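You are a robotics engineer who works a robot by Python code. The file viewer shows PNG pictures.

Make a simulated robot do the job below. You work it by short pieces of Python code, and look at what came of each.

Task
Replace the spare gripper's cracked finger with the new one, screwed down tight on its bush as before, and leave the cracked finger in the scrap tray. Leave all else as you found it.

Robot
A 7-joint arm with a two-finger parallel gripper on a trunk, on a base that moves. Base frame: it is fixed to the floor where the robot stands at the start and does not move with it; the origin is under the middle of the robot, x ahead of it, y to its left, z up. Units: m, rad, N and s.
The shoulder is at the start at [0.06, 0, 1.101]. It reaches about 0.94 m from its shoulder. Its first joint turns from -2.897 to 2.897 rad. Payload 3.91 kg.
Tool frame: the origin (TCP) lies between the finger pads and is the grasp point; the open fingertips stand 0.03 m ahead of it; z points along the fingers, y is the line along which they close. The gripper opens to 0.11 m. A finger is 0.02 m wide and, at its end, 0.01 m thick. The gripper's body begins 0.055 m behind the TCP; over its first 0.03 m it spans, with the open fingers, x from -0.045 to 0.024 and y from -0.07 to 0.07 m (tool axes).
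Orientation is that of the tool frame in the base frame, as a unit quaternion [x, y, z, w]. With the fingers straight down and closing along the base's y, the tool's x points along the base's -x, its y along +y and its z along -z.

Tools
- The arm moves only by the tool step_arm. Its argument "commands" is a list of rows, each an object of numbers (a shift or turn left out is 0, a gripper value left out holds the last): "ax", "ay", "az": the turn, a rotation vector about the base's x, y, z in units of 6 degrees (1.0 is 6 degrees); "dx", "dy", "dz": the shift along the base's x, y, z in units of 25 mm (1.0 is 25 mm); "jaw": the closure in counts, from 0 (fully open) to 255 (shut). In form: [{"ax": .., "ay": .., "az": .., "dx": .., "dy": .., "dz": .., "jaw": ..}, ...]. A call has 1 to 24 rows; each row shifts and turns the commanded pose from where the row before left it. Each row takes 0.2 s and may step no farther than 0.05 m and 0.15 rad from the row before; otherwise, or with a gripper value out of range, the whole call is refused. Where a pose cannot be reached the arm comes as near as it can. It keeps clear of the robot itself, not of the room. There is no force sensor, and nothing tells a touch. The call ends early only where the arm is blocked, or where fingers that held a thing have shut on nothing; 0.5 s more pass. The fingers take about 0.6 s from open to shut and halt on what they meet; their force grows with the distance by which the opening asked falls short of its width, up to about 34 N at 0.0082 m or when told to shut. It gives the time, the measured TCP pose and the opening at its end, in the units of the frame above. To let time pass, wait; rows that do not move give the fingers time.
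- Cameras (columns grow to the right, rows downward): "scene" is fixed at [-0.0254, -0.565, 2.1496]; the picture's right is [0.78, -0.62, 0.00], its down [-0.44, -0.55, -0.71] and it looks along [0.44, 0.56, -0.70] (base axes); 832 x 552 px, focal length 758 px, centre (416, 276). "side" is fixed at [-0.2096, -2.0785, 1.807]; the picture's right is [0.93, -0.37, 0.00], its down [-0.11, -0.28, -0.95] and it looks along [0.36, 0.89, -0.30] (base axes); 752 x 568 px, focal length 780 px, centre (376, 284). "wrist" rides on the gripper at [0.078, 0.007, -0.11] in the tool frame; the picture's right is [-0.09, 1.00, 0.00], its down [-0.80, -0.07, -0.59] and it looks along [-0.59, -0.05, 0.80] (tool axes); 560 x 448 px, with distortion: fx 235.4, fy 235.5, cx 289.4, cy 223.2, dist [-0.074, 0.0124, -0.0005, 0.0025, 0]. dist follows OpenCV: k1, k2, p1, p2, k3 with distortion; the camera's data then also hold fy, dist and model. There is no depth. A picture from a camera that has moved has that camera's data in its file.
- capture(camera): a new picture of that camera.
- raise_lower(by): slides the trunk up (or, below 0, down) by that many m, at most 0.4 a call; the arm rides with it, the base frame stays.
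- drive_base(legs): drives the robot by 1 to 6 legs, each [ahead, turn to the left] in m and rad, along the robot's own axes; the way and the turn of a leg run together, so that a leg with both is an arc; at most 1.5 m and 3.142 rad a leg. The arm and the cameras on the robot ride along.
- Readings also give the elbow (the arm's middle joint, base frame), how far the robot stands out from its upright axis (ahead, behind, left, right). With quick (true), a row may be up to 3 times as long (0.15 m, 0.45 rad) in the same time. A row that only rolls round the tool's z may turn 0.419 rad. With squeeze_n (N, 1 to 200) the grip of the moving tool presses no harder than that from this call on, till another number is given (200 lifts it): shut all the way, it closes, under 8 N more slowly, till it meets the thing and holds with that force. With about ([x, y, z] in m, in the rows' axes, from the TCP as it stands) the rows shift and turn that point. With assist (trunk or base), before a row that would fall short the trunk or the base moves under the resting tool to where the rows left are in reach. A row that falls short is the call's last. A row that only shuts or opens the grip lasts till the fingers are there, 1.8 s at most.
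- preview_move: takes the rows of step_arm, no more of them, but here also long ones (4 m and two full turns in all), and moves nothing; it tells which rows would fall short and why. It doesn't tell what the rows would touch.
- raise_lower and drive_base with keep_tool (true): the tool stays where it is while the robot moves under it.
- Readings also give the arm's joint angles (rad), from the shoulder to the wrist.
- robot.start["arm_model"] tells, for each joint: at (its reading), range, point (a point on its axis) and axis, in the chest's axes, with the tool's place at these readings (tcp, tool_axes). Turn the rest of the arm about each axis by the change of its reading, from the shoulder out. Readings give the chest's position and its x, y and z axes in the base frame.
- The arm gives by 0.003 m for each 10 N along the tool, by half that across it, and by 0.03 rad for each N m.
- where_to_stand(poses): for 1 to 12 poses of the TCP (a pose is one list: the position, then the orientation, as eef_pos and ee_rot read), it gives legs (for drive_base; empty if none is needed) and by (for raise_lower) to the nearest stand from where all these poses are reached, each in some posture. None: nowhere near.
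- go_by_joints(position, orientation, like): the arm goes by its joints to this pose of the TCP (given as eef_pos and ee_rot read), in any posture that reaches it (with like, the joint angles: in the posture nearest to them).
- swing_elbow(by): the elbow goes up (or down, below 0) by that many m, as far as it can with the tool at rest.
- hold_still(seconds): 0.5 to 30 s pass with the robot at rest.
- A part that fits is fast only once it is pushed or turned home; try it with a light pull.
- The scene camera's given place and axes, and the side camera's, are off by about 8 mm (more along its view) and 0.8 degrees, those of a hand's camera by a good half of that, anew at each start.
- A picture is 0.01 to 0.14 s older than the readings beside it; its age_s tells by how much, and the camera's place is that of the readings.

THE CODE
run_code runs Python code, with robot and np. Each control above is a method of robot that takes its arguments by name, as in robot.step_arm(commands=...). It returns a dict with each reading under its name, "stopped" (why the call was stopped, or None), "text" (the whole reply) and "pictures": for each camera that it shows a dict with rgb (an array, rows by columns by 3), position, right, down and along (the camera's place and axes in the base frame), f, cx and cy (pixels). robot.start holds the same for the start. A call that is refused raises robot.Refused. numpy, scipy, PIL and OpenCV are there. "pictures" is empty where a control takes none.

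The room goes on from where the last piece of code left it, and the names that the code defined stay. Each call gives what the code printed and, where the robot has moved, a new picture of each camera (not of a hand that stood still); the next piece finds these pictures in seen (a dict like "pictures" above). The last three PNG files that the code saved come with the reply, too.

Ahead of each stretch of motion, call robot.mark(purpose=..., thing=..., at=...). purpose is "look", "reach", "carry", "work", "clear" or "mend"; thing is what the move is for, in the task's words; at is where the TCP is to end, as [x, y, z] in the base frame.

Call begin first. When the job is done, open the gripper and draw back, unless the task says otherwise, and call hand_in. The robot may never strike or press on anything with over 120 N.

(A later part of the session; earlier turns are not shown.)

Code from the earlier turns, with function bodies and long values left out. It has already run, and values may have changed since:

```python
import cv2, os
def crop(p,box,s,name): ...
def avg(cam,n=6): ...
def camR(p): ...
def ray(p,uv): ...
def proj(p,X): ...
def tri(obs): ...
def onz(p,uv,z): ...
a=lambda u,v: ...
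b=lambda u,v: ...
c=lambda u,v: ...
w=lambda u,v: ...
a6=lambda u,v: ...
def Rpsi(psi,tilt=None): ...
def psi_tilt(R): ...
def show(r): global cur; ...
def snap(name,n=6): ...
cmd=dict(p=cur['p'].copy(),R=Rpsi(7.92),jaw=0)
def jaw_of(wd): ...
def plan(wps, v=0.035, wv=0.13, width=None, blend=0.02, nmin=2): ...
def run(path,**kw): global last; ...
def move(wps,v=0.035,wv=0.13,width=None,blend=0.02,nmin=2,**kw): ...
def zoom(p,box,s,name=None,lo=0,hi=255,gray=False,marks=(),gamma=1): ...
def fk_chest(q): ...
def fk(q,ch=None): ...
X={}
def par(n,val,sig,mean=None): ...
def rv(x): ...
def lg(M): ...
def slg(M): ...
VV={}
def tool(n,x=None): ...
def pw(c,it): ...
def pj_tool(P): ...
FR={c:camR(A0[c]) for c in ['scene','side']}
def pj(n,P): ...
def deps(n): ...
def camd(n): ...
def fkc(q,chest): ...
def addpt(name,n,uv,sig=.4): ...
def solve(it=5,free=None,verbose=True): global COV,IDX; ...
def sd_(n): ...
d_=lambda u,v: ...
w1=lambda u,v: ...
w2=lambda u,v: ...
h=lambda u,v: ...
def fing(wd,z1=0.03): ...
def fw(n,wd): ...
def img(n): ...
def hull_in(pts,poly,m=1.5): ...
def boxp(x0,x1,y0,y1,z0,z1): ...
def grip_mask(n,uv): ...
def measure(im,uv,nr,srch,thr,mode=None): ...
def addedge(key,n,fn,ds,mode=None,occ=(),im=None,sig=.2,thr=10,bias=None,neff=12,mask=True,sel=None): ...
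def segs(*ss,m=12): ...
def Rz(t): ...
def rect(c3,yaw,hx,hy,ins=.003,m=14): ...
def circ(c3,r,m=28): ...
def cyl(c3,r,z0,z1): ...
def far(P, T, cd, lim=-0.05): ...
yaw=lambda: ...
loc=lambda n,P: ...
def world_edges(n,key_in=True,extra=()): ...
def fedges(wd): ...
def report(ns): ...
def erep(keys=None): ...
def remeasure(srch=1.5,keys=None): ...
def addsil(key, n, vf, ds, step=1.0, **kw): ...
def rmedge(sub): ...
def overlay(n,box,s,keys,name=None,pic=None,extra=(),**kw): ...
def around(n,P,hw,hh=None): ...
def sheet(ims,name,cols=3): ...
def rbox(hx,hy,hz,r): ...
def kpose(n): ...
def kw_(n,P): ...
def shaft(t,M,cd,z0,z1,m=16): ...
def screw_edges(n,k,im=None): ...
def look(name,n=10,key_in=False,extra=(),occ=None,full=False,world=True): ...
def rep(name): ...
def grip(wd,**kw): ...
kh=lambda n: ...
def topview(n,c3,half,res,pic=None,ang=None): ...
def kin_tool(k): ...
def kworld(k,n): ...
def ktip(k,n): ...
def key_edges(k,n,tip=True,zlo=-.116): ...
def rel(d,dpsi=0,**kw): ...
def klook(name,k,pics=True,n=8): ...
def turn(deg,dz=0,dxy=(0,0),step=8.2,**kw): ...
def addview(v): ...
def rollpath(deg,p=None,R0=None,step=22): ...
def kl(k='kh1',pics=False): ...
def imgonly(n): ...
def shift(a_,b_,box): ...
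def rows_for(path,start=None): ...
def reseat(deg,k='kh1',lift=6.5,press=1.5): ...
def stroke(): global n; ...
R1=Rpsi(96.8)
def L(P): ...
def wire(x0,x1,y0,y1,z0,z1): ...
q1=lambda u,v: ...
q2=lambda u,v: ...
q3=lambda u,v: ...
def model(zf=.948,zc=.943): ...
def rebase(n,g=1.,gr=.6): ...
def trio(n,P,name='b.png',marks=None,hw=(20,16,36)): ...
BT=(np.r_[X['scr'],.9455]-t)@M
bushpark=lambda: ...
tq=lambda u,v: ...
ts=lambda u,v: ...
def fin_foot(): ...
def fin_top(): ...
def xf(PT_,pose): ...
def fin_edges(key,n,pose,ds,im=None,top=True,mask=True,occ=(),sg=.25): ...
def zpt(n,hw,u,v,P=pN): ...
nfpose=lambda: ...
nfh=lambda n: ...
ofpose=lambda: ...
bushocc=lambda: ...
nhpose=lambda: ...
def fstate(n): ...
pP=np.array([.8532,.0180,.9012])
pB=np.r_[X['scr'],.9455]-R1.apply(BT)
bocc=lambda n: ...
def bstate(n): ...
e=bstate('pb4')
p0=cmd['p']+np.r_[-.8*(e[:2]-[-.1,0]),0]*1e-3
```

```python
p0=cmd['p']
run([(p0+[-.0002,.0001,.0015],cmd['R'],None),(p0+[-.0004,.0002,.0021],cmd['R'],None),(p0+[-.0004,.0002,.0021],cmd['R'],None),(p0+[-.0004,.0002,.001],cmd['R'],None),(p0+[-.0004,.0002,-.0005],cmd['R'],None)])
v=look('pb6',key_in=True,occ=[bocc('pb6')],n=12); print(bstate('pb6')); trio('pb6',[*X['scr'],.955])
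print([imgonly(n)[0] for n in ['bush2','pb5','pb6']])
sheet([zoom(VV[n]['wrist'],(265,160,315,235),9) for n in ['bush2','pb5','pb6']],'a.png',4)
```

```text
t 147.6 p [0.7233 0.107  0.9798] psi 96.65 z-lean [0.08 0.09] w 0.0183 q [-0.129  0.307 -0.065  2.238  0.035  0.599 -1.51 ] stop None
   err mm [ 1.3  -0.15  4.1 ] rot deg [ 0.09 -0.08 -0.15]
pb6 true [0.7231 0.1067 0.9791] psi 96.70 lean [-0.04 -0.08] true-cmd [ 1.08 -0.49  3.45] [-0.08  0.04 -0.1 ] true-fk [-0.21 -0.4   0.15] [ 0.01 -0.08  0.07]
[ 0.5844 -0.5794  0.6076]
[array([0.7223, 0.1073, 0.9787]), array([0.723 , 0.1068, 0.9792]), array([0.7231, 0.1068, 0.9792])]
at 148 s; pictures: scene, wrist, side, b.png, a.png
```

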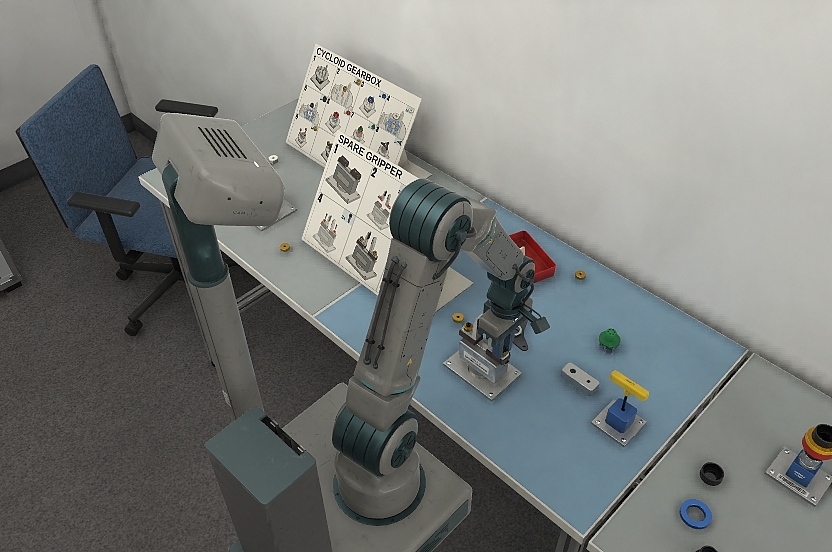

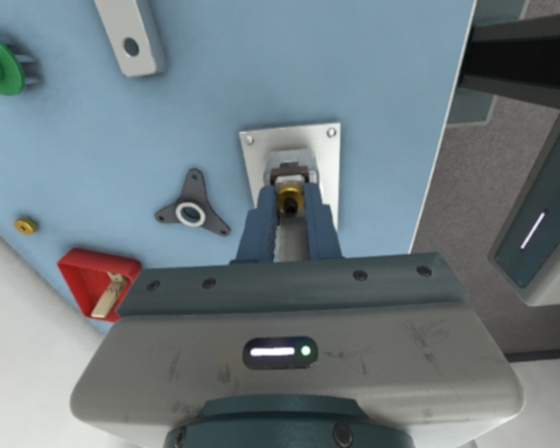

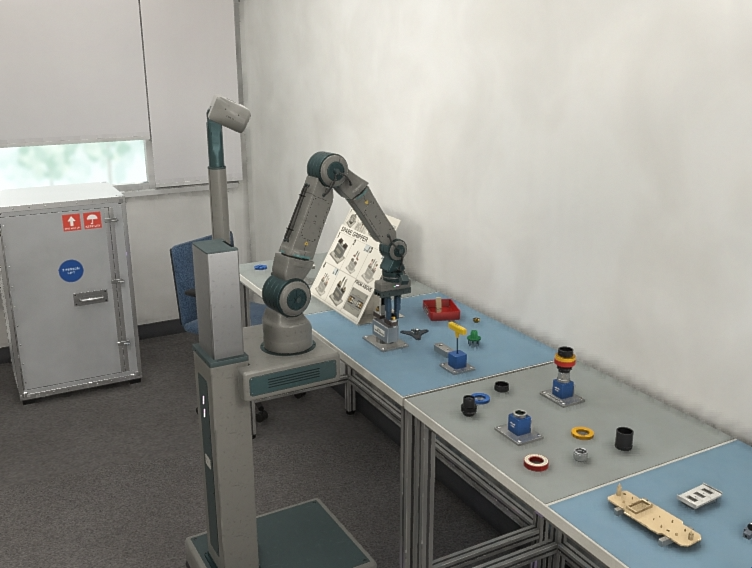

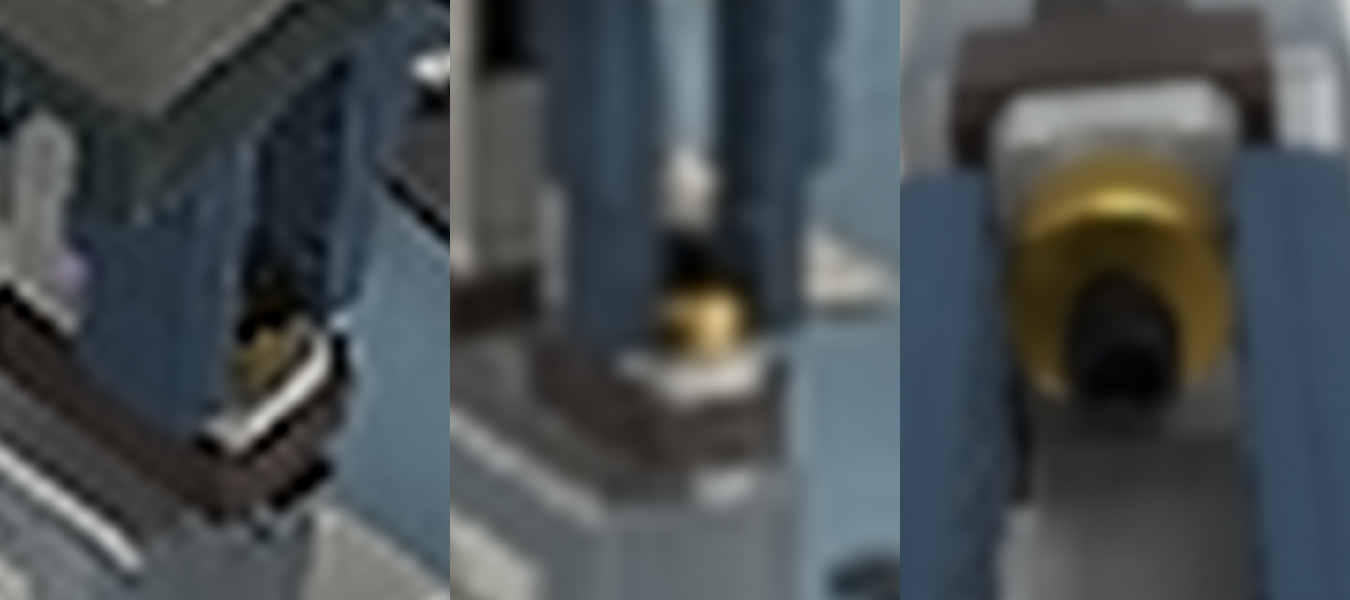

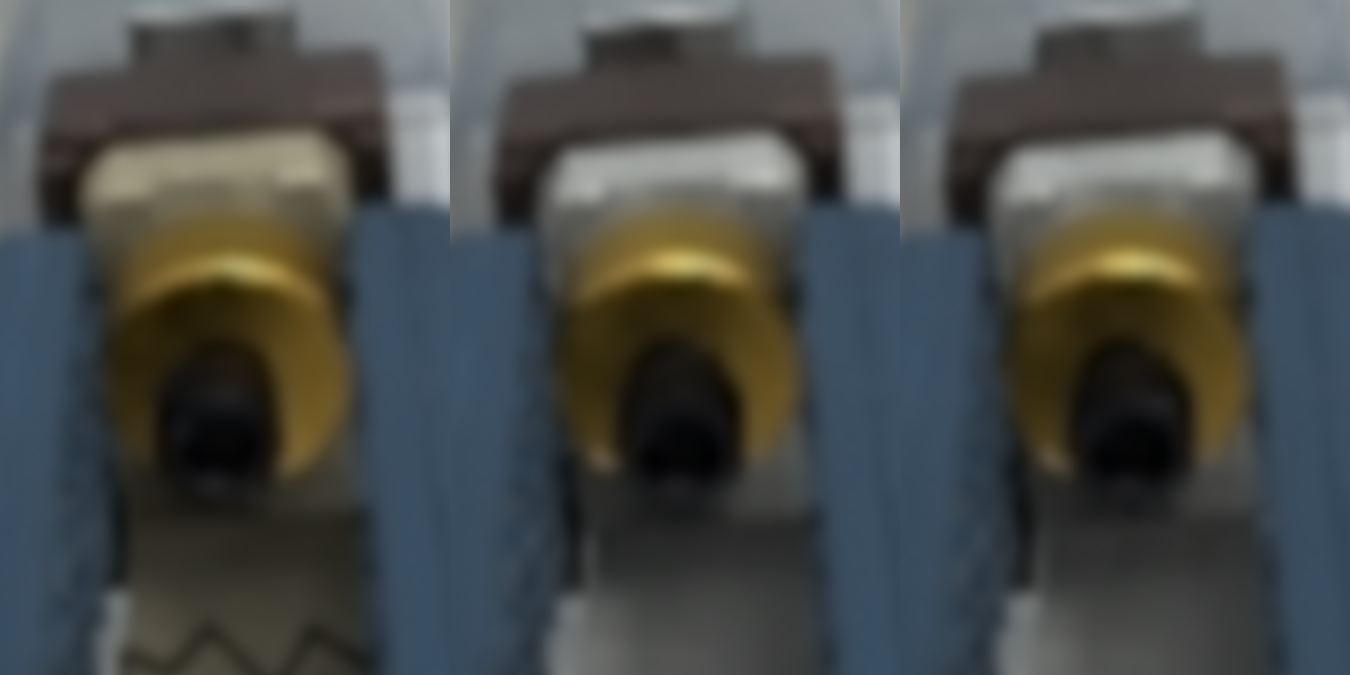

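```python
rel([.1,0,3.6],v=.002)
v=look('pb7',key_in=True,occ=[bocc('pb7')],n=12); print(bstate('pb7'))
sheet([zoom(VV[n]['wrist'],(265,160,315,235),9) for n in ['bush2','pb6','pb7']],'a.png',4)
```

```text
t 148.3 p [0.7234 0.107  0.9798] psi 96.65 z-lean [0.08 0.09] w 0.0183 q [-0.129  0.305 -0.065  2.238  0.033  0.6   -1.508] stop None
   err mm [ 1.3  -0.15  0.5 ] rot deg [ 0.09 -0.08 -0.15]
pb7 true [0.723  0.1067 0.9793] psi 96.69 lean [-0.06 -0.11] true-cmd [ 0.93 -0.44 -0.05] [-0.11  0.06 -0.11] true-fk [-0.83 -0.26 -0.2 ] [0.02 0.01 0.07]
[ 0.5243 -0.5534  0.7159]
at 148 s; pictures: scene, wrist, side, a.png
```

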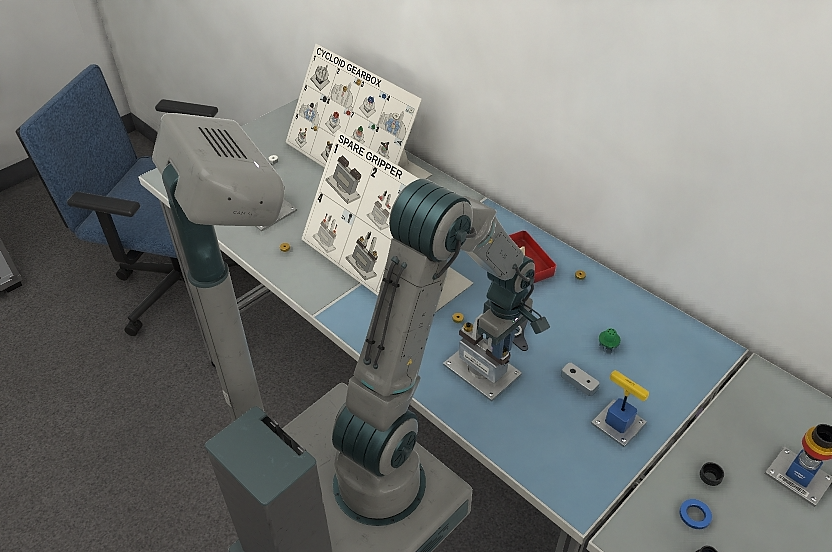

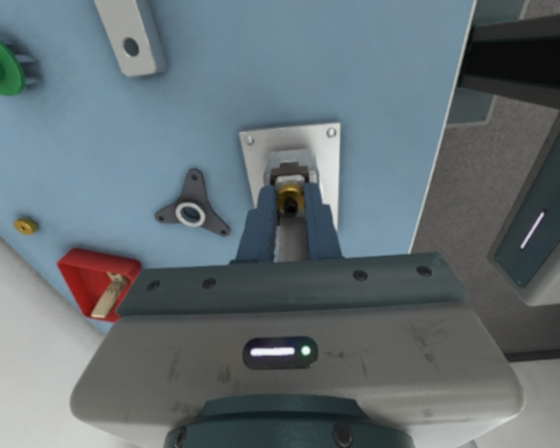

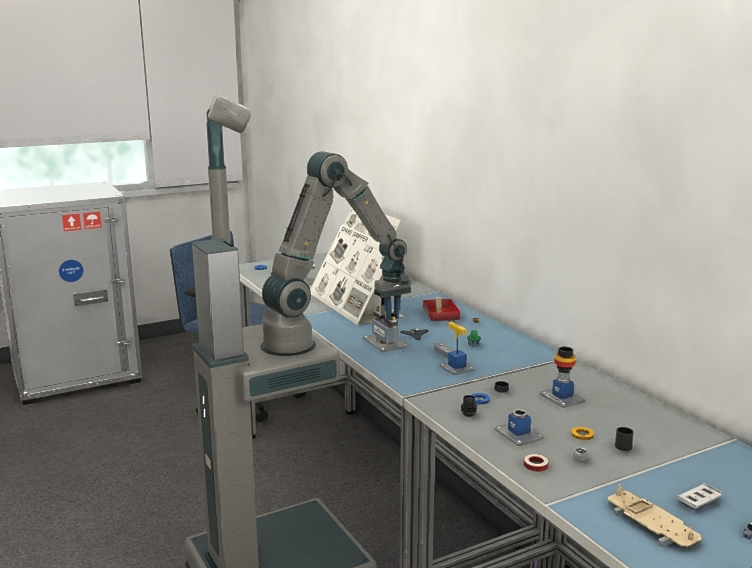

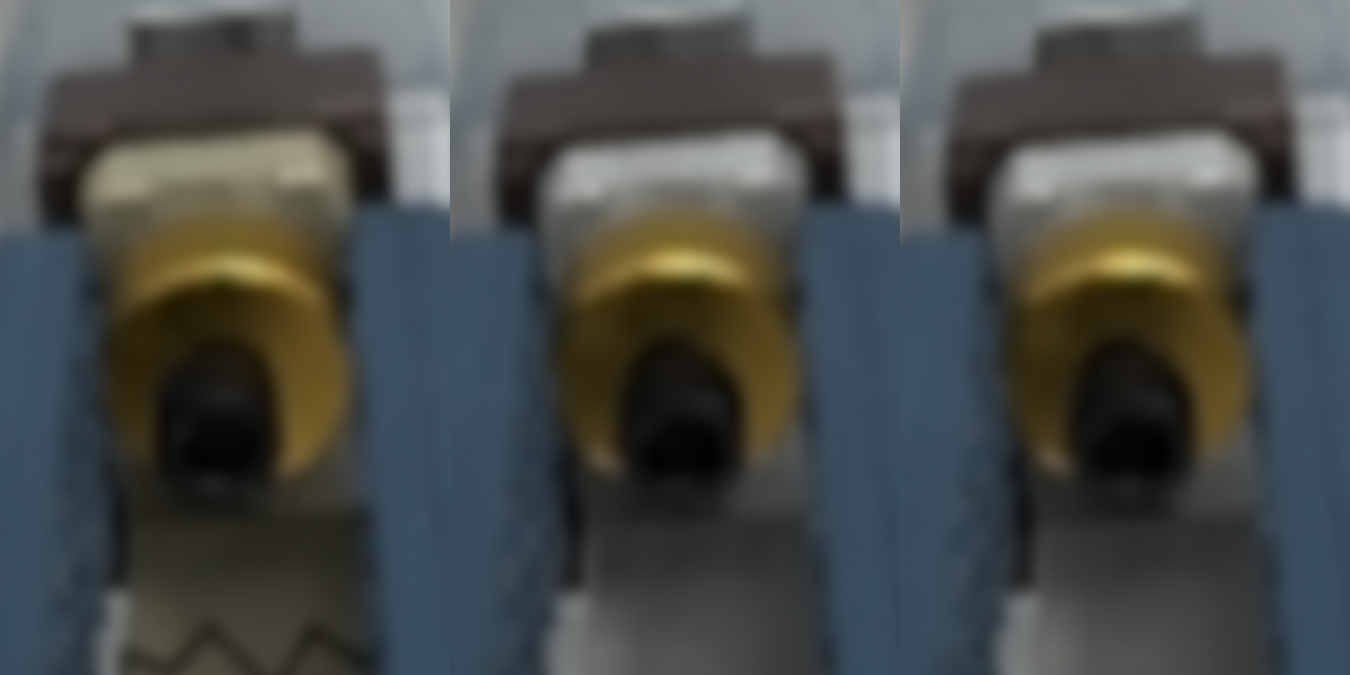

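```python
robot.mark(purpose='clear',thing='bush with its screw',at=[0.7235,0.098,1.02])
grip(.03)
v=look('pb8',key_in=True,n=20); print(bstate('pb8'))
def tv(n,z,half=.022): 
    z_=topview(n,[*X['scr'],z],half,.0001); z_=(np.clip(z_/200,0,1)**.7*255).astype(np.uint8).copy(); c_=z_.shape[0]//2
    for r_ in(50,95): cv2.circle(z_,(c_,c_),r_,(255,0,0),1,cv2.LINE_AA)
    return z_
sheet([tv(n,z) for n in ['bush1','pb8'] for z in(.9473,.957,.967)],'a.png')
sheet([zoom(VV[n][c_],around(c_,[*X['scr'],.955],10),16) for n in ['bush1','pb8'] for c_ in FR],'b.png',4)
```

```text
t 148.9 p [0.7234 0.1072 0.9798] psi 96.65 z-lean [0.08 0.09] w 0.0303 q [-0.129  0.305 -0.065  2.238  0.033  0.599 -1.508] stop None
   err mm [1.3  0.05 0.5 ] rot deg [ 0.09 -0.08 -0.15]
pb8 true [0.723  0.1068 0.9792] psi 96.66 lean [-0.03 -0.11] true-cmd [ 0.88 -0.33 -0.06] [-0.11  0.03 -0.14] true-fk [-1.07 -0.18 -0.31] [0.01 0.04 0.05]
[ 0.4981 -0.4384  0.7042]
at 149 s; pictures: scene, wrist, side, a.png, b.png
```

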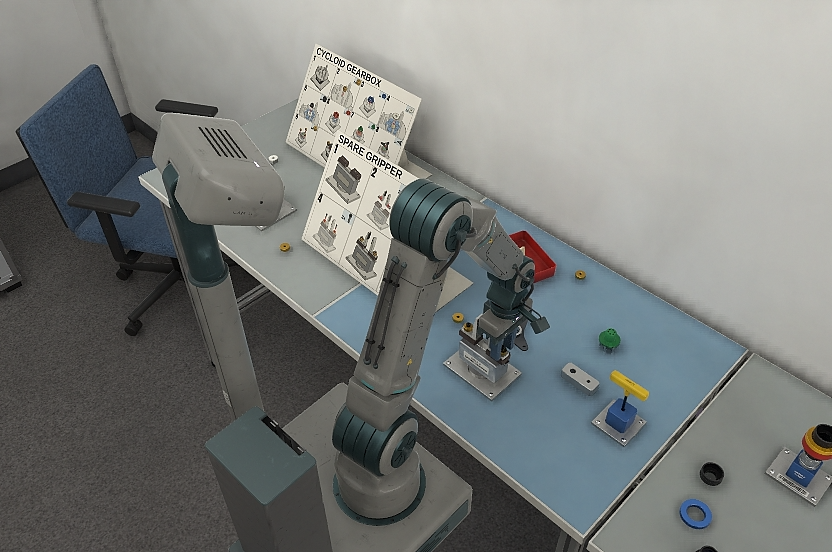

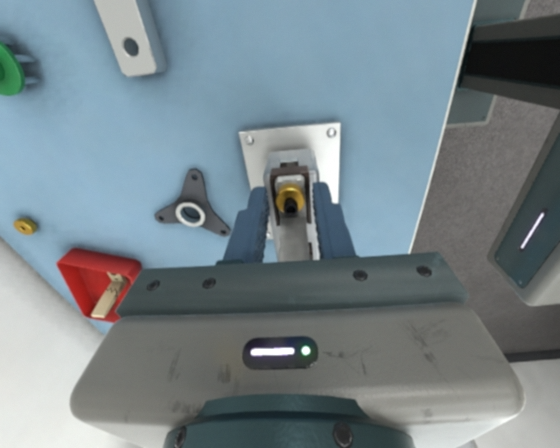

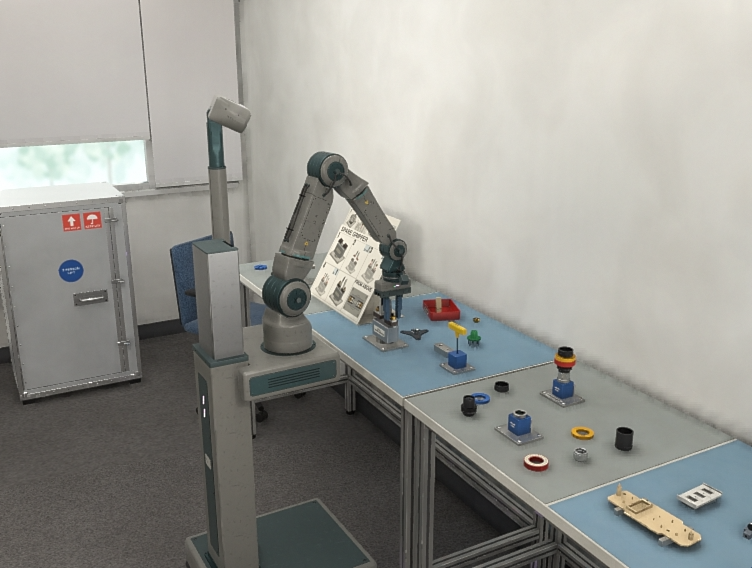

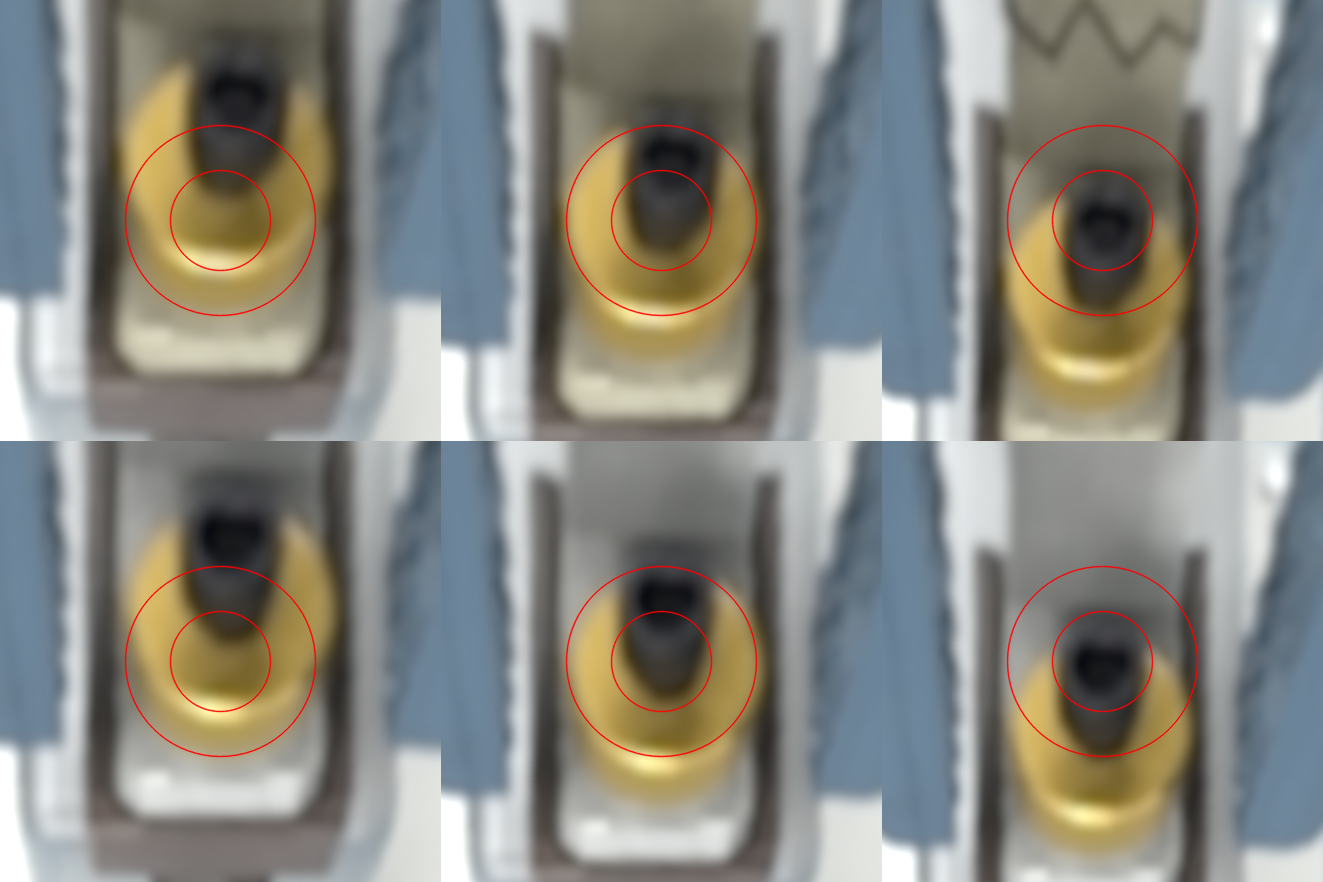

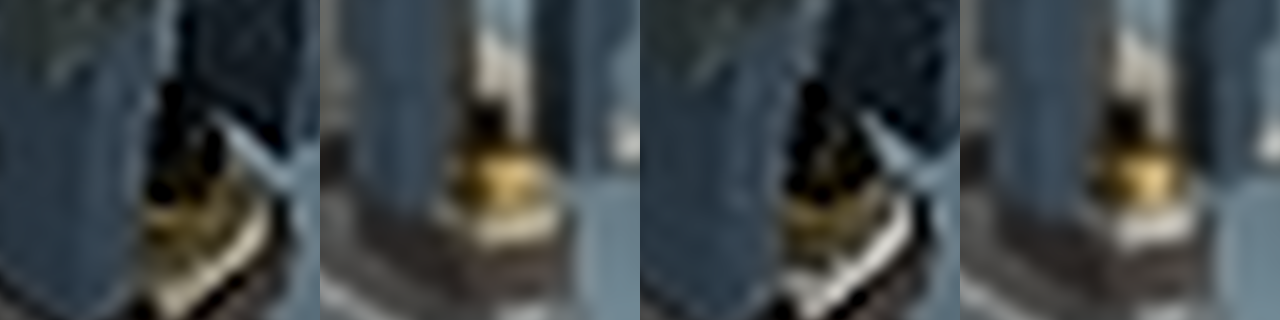

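```python
pKg=np.r_[X['kp'][:2],.9615]
robot.mark(purpose='reach',thing='hex key',at=[float(x) for x in pKg])
move([(cmd['p']+[0,0,.028],R1,.016),([0.74,0.05,1.035],R1),(pKg+[-.005,.01,.078],R1),(pKg+[0,0,.066],R1,.02)],width=.036)
v=look('key2a',key_in=True,n=12)
par('k1',[*X['kp'][:2],X['k0'][2],0,0,yaw()],[.01,.01,.001,.05,.05,.2])
for n,im in [('key2a',None),('scene',VV['pb8']['scene']['f32']),('side',VV['pb8']['side']['f32'])]:
    b_='w' if n in VV else n
    addsil('kBh',n,lambda:kw_('k1',rbox(*X['ksh'][:4])),['k1','ksh'],mode=[-1,-.4,1],occ=[] if n in VV else [lambda:kw_('k1',cyl([0,0],.007,-.03,-.008))],bias='by'+b_,sig=.3,neff=25,im=im)
    if n in FR: addedge('kBs',n,lambda n=n:shaft(*kpose('k1'),camd(n),-.037,-.074),['k1','ksh'],mode=[1,1,1],bias='bs'+b_,sig=.25,occ=[lambda:kw_('k1',rbox(*X['ksh'][:4]))],im=im)
for s_ in(6,3,1.5,1.2): remeasure(s_,['kB']); solve(2,['k1'],False)
report(['k1']); print(X['k0'],'tip',kw_('k1',[0,0,-.122]),X['kp'][:3]); erep(['kB'])
overlay('key2a',around('key2a',[.84,-.125,.97],72),5,['kB'],'a.png')
def sock(n):
    z_=topview(n,[*X['scr'],.9665],.006,.00003).mean(2); lo,hi=np.percentile(z_[100:300,100:300],[1,97]); return np.repeat((np.clip((z_-lo)/(hi-lo),0,1)*255).astype(np.uint8)[...,None],3,2)
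sheet([sock(n) for n in ['bush0','bush1','pb8']],'b.png')
```

```text
t 151.5 p [ 0.8417 -0.1257  1.0287] psi 96.65 z-lean [0.08 0.09] w 0.0348 q [ 0.304  0.497 -0.182  1.738  0.108  0.916 -2.079] stop None
   err mm [ 0.93 -0.32  1.2 ] rot deg [ 0.09 -0.08 -0.15]
key2a true [ 0.8414 -0.1249  1.0288] psi 96.74 lean [-0.04 -0.11] true-cmd [0.61 0.48 1.29] [-0.11  0.04 -0.06] true-fk [-1.93 -0.19 -0.21] [-0.    0.03  0.06]
k1 [ 837.37 -124.24  978.59   -4.97  -27.72  120.4 ] [0.06 0.12 0.17 3.84 5.65 2.66]
[ 0.8375 -0.125   0.9786 -0.0028 -0.0266  0.1185] tip [[ 0.8408 -0.1244  0.8566]] [ 0.8408 -0.1254  0.855 ]
{'kBh@key2a': (150, -0.01, 0.34), 'kBh@scene': (92, 0.02, 0.11), 'kBs@scene': (32, -0.0, 0.17), 'kBh@side': (41, -0.01, 0.19), 'kBs@side': (32, 0.03, 0.04)}
at 152 s; pictures: scene, wrist, side, a.png, b.png
```

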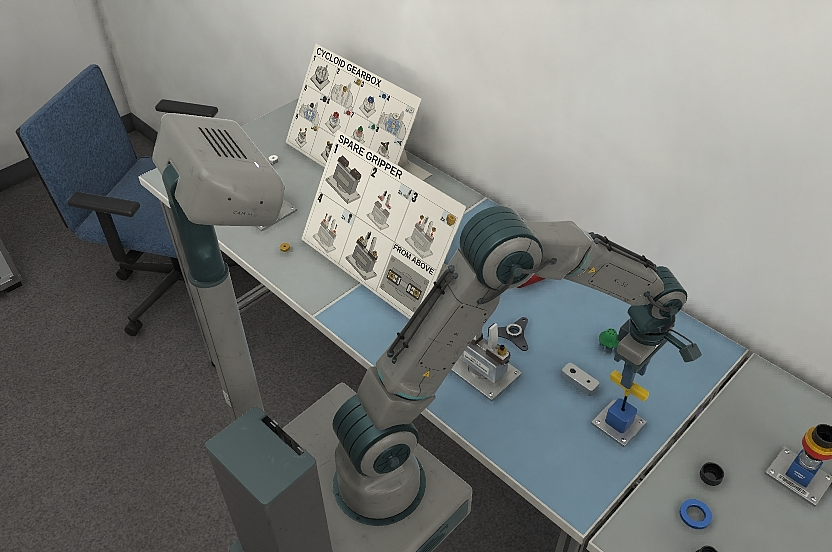

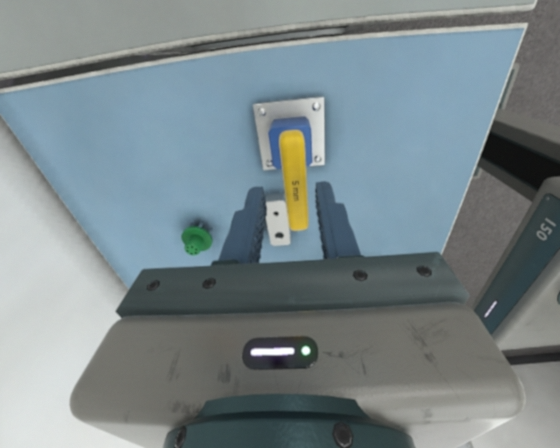

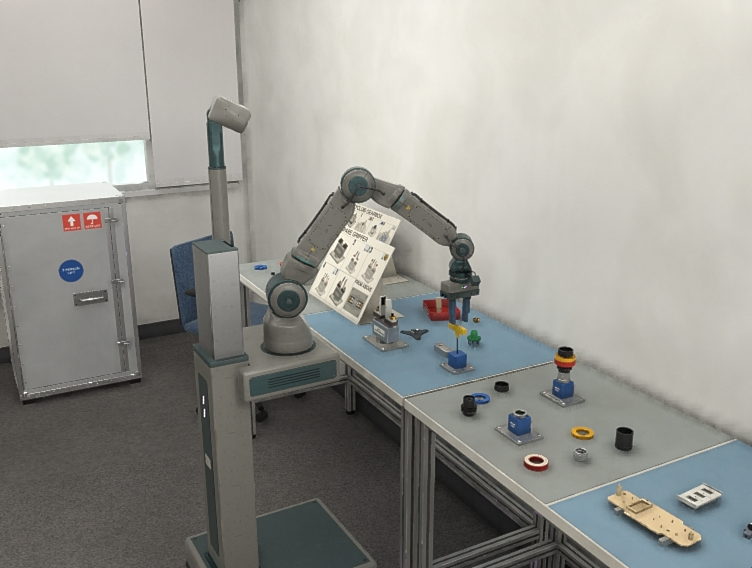

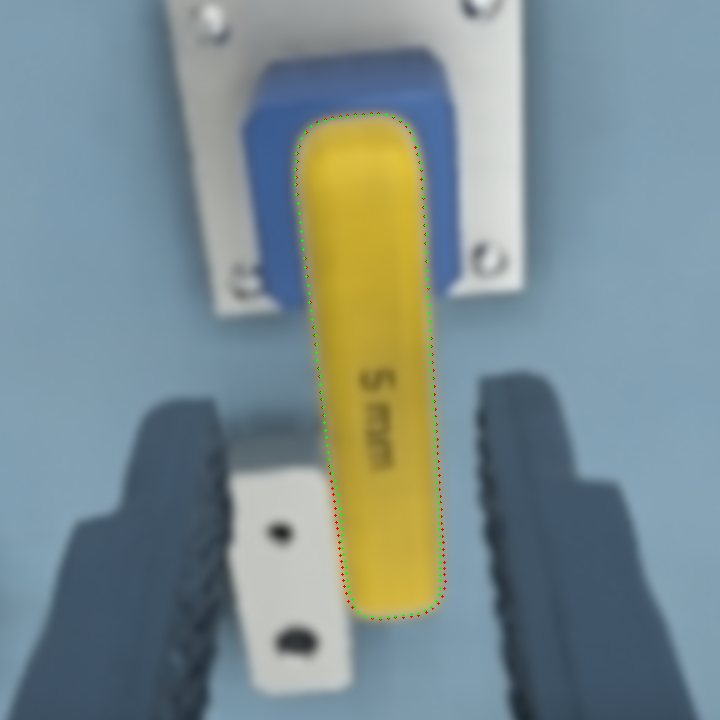

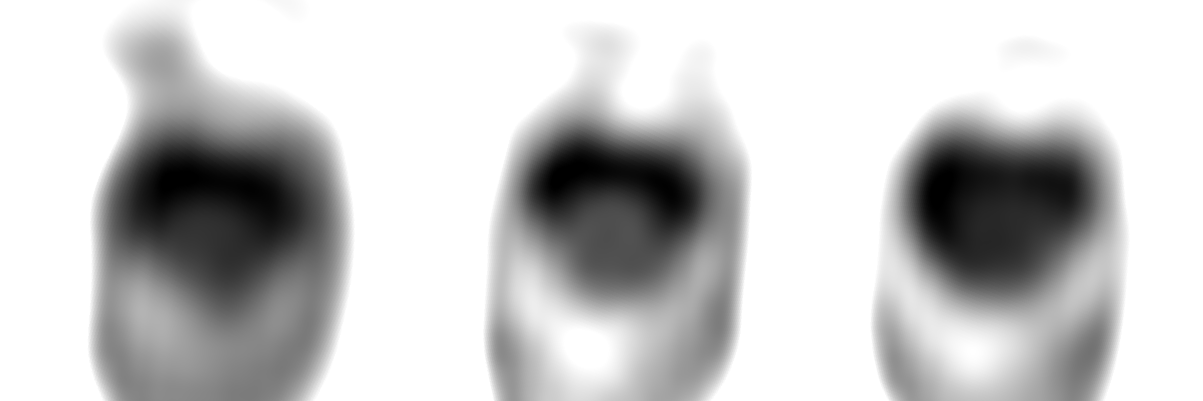

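```python
rebase('key2a',.6,.3)
pKg=np.array([.8406,-.1246,.9618])
move([(pKg,R1)],v=.02)
v=look('key2b',key_in=True)
if np.abs(tool('key2b')[0]-pKg).max()<.0015:
    grip(0); v=look('key2c',occ=[kh('key2c')])
    robot.mark(purpose='carry',thing='hex key to the screw of the new finger',at=[0.7225,0.1066,1.068])
    R2=Rpsi(156.7); pA=np.r_[X['scr'],1.083]-R2.apply([0,.0008,0])
    move([(pKg+[0,0,.064],R1,.022),([0.80,-0.05,1.085],Rpsi(120)),(pA,R2)])
    v=look('key2d',occ=[kh('key2d'),lambda:cyl(X['scr'],.003,.975,1.05)],n=14)
    t,M=tool('key2c'); xh=((kw_('k1',[0,0,0])[0]-t)@M); xt=((kw_('k1',[0,0,-.122])[0]-t)@M); print('expected in tool',xh,xt)
    par('kh2',[xh[0],.00014,xh[2],-.0073,(xt[0]-xh[0])/.122,0],[.0005,.0003,.0007,.004,.006,.01])
    key_edges('kh2','key2d')
    for s_ in(2.5,1.5,1.2): remeasure(s_,['kh2']); solve(2,['kh2'],False)
    report(['kh2']); print(X['kh1']); erep(['kh2']); print('tip',ktip('kh2','key2d'),'in tool',kin_tool('kh2')[0]-kin_tool('kh2')[1][:,2]*X['kL'][0])
    trio('key2d',[*X['scr'],.975],hw=(20,20,30)); trio('k28',[*X['scr'],.975],'a.png',hw=(20,20,30))
```

```text
t 153.0 p [ 0.8395 -0.1239  0.9618] psi 96.65 z-lean [0.08 0.09] w 0.0348 q [ 0.325  0.597 -0.154  1.794  0.124  0.759 -2.091] stop None
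   err mm [-1.1  0.7 -0. ] rot deg [ 0.09 -0.08 -0.15]
key2b true [ 0.8406 -0.1249  0.9609] psi 96.74 lean [ 0.01 -0.13] true-cmd [-0.03 -0.34 -0.9 ] [-0.13 -0.01 -0.06] true-fk [-1.5  -0.76 -0.47] [0.01 0.01 0.1 ]
t 153.5 p [ 0.8402 -0.1229  0.9611] psi 96.65 z-lean [0.08 0.09] w 0.0159 q [ 0.323  0.597 -0.154  1.792  0.124  0.761 -2.089] stop None
   err mm [-0.4  1.7 -0.7] rot deg [ 0.09 -0.08 -0.15]
key2c true [ 0.8405 -0.1243  0.9616] psi 96.64 lean [-0.  -0.1] true-cmd [-0.1   0.25 -0.17] [-0.1   0.   -0.16] true-fk [-2.13 -1.08 -0.27] [ 0.03  0.03 -0.01]
t 156.7 p [0.7227 0.109  1.0834] psi 156.82 z-lean [-0.34  0.07] w 0.0159 q [ 0.084  0.115  0.168  2.117 -0.021  0.915 -2.505] stop None
   err mm [-0.16  1.65  0.4 ] rot deg [0.07 0.34 0.12]
key2d true [0.7238 0.1083 1.0838] psi 156.81 lean [-0.29  0.04] true-cmd [0.93 1.   0.78] [0.04 0.29 0.11] true-fk [-1.09 -0.56 -0.37] [ 0.02  0.05 -0.14]
expected in tool [-0.0004  0.0031 -0.017 ] [-0.0001 -0.0003  0.105 ]
kh2 [ -0.79  -0.04 -17.61   0.23  12.96   4.76] [0.18 0.18 0.43 1.87 2.37 5.93]
[-0.0001  0.0001 -0.0168 -0.0073 -0.0035 -0.0039]
{'kh2h_key2d@tool': (48, 0.05, 0.36), 'kh2s_key2d@tool': (25, -0.07, 0.44), 'kh2s_key2d@scene': (37, 0.02, 0.43), 'kh2t_key2d@scene': (3, 0.06, 0.02), 'kh2s_key2d@side': (48, -0.03, 0.05), 'kh2t_key2d@side': (3, -0.29, 0.03)}
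tip [0.724  0.1082 0.9794] in tool [ 0.0008 -0.0001  0.1044]
at 157 s; pictures: scene, wrist, side, b.png, a.png
```

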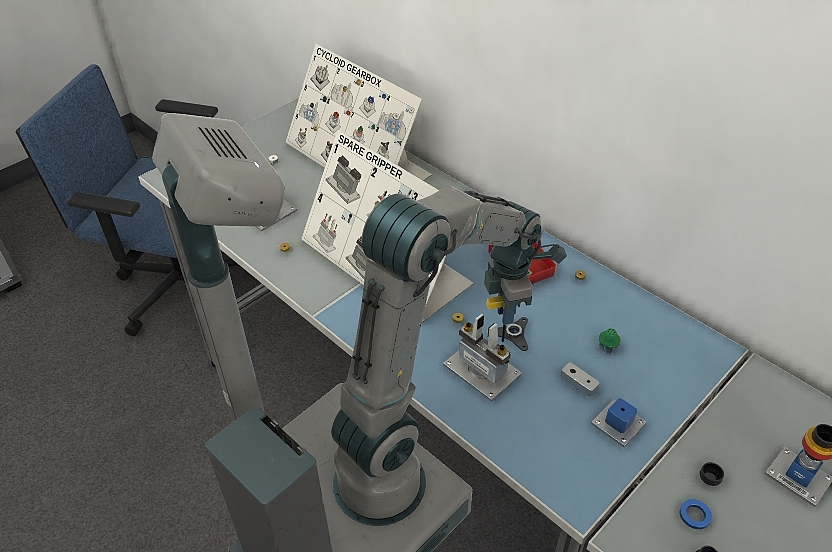

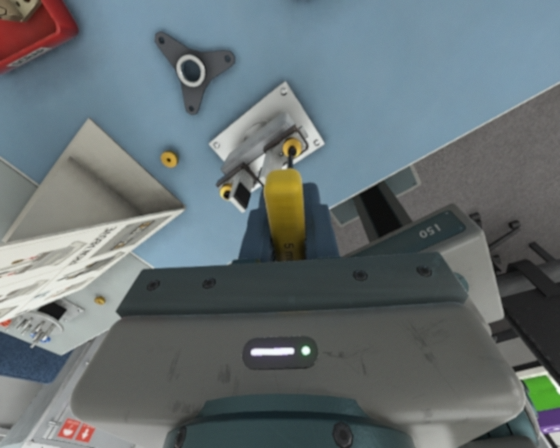

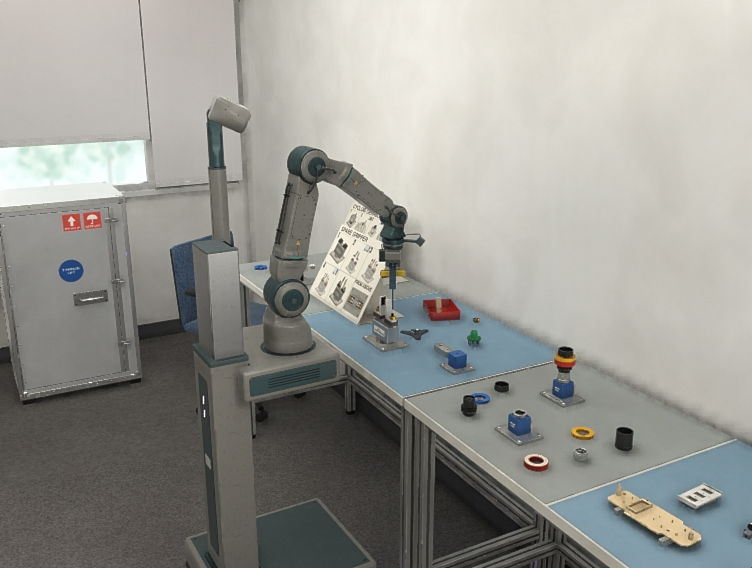

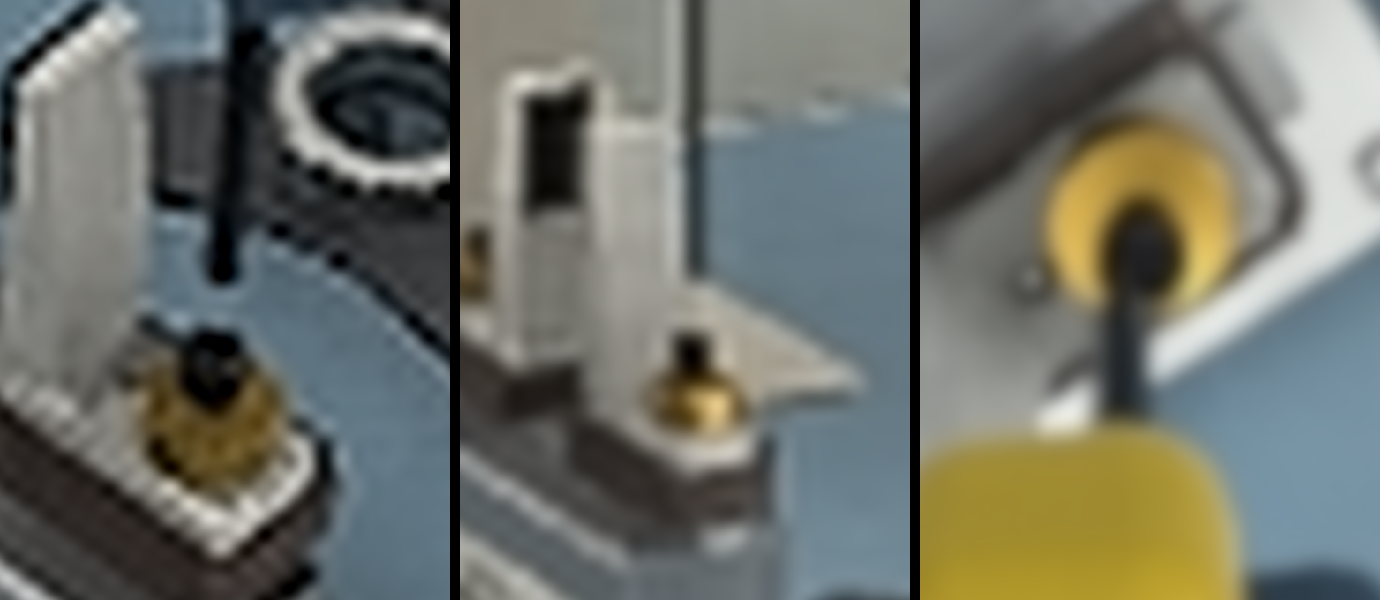

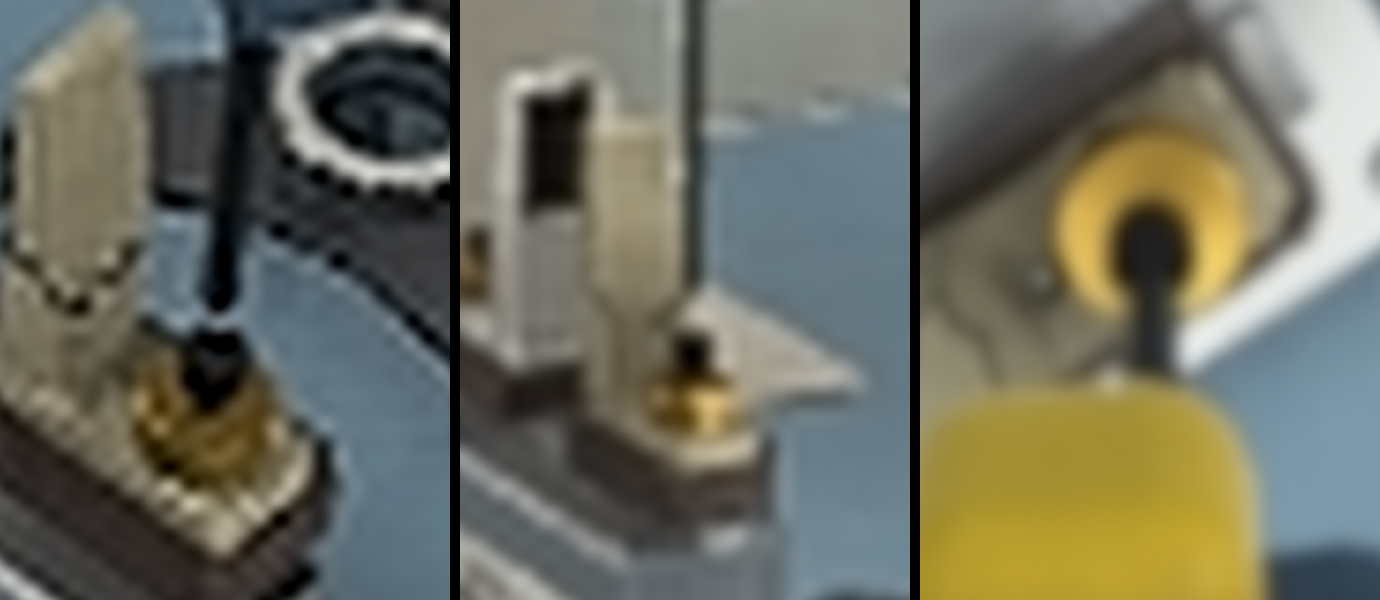

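```python
TIP=np.array([.0005,0,.1045])
robot.mark(purpose='work',thing='hex key into the screw',at=[0.7225,0.1066,1.067])
rebase('key2d',1,.5)
tt=kin_tool('kh2')[0]-kin_tool('kh2')[1][:,2]*X['kL'][0]
move([(np.r_[X['scr'],.9683]-R2.apply(tt),R2)],v=.005)
n=kl('kh2',True)
```

```text
t 157.8 p [0.7209 0.1062 1.0729] psi 156.82 z-lean [-0.34  0.07] w 0.0159 q [ 0.087  0.126  0.164  2.142 -0.023  0.88  -2.506] stop None
   err mm [-0.89 -0.66  0.25] rot deg [0.07 0.34 0.12]
k29 true [0.722  0.1057 1.0725] psi 156.75 lean [-0.31  0.02] true-cmd [ 0.26 -1.2  -0.15] [0.02 0.31 0.05] true-fk [-0.24  0.04 -0.1 ] [-0.    0.02  0.04]
tip [0.7222 0.1054 0.9681] minus screw [-0.31 -1.16]
at 158 s; pictures: scene, wrist, side, b.png
```

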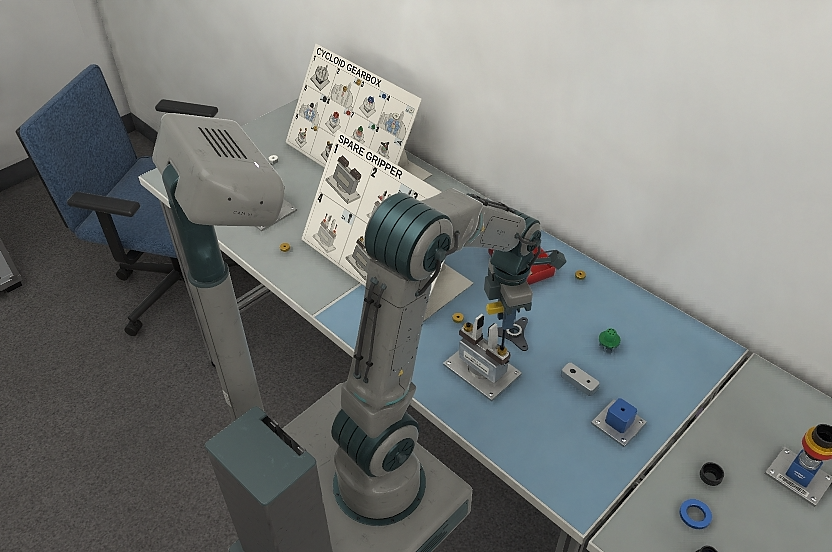

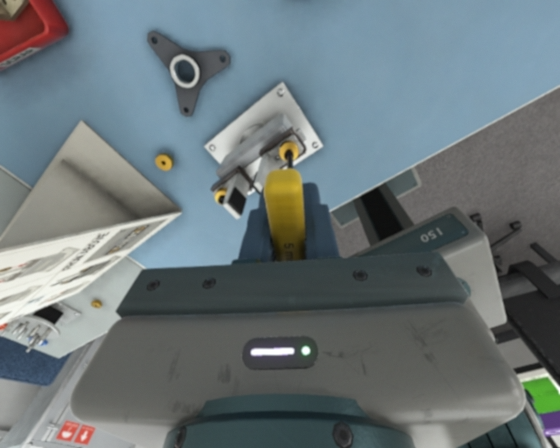

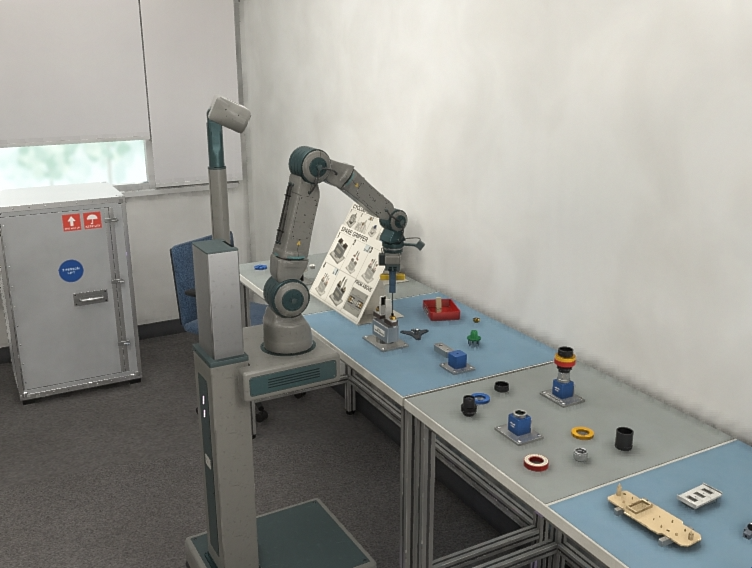

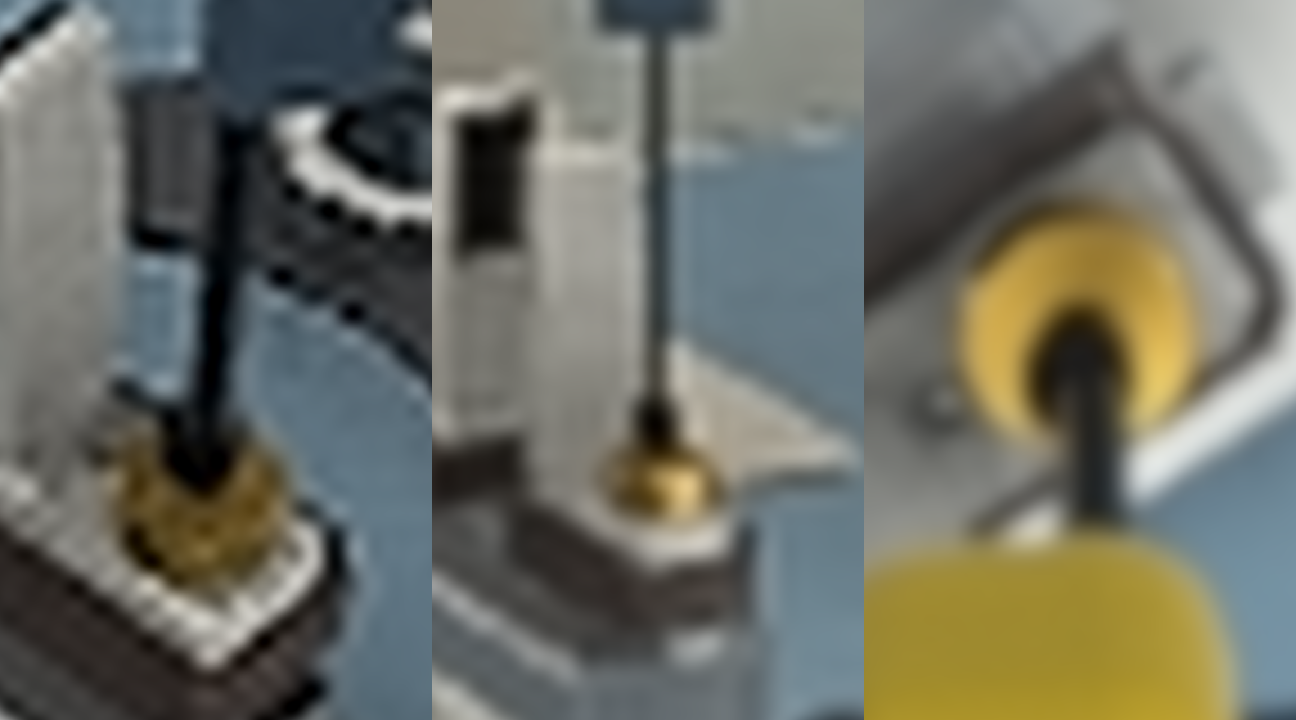

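```python
p0=cmd['p']+[.0003,.0008,0]
run([(p0+[0,0,-z*1e-3],cmd['R'],None) for z in(.2,.6,1.5,3,4.5,6,7)]); n=kl('kh2',True); print(imgonly(n)[0][2]*1e3)
```

```text
t 159.4 p [0.7218 0.1077 1.0669] psi 156.82 z-lean [-0.11  0.02] w 0.0159 q [ 0.084  0.136  0.166  2.147 -0.028  0.864 -2.498] stop None
   err mm [-0.29  0.04  1.25] rot deg [0.02 0.11 0.12]
k30 true [0.7223 0.1069 1.0674] psi 156.79 lean [-0.19 -0.06] true-cmd [ 0.22 -0.74  1.74] [-0.06  0.19  0.09] true-fk [-0.48 -0.01 -0.14] [ 0.   -0.01  0.06]
tip [0.7227 0.1066 0.963 ] minus screw [ 0.18 -0.04]
1066.8780582166094
at 159 s; pictures: scene, wrist, side, b.png
```

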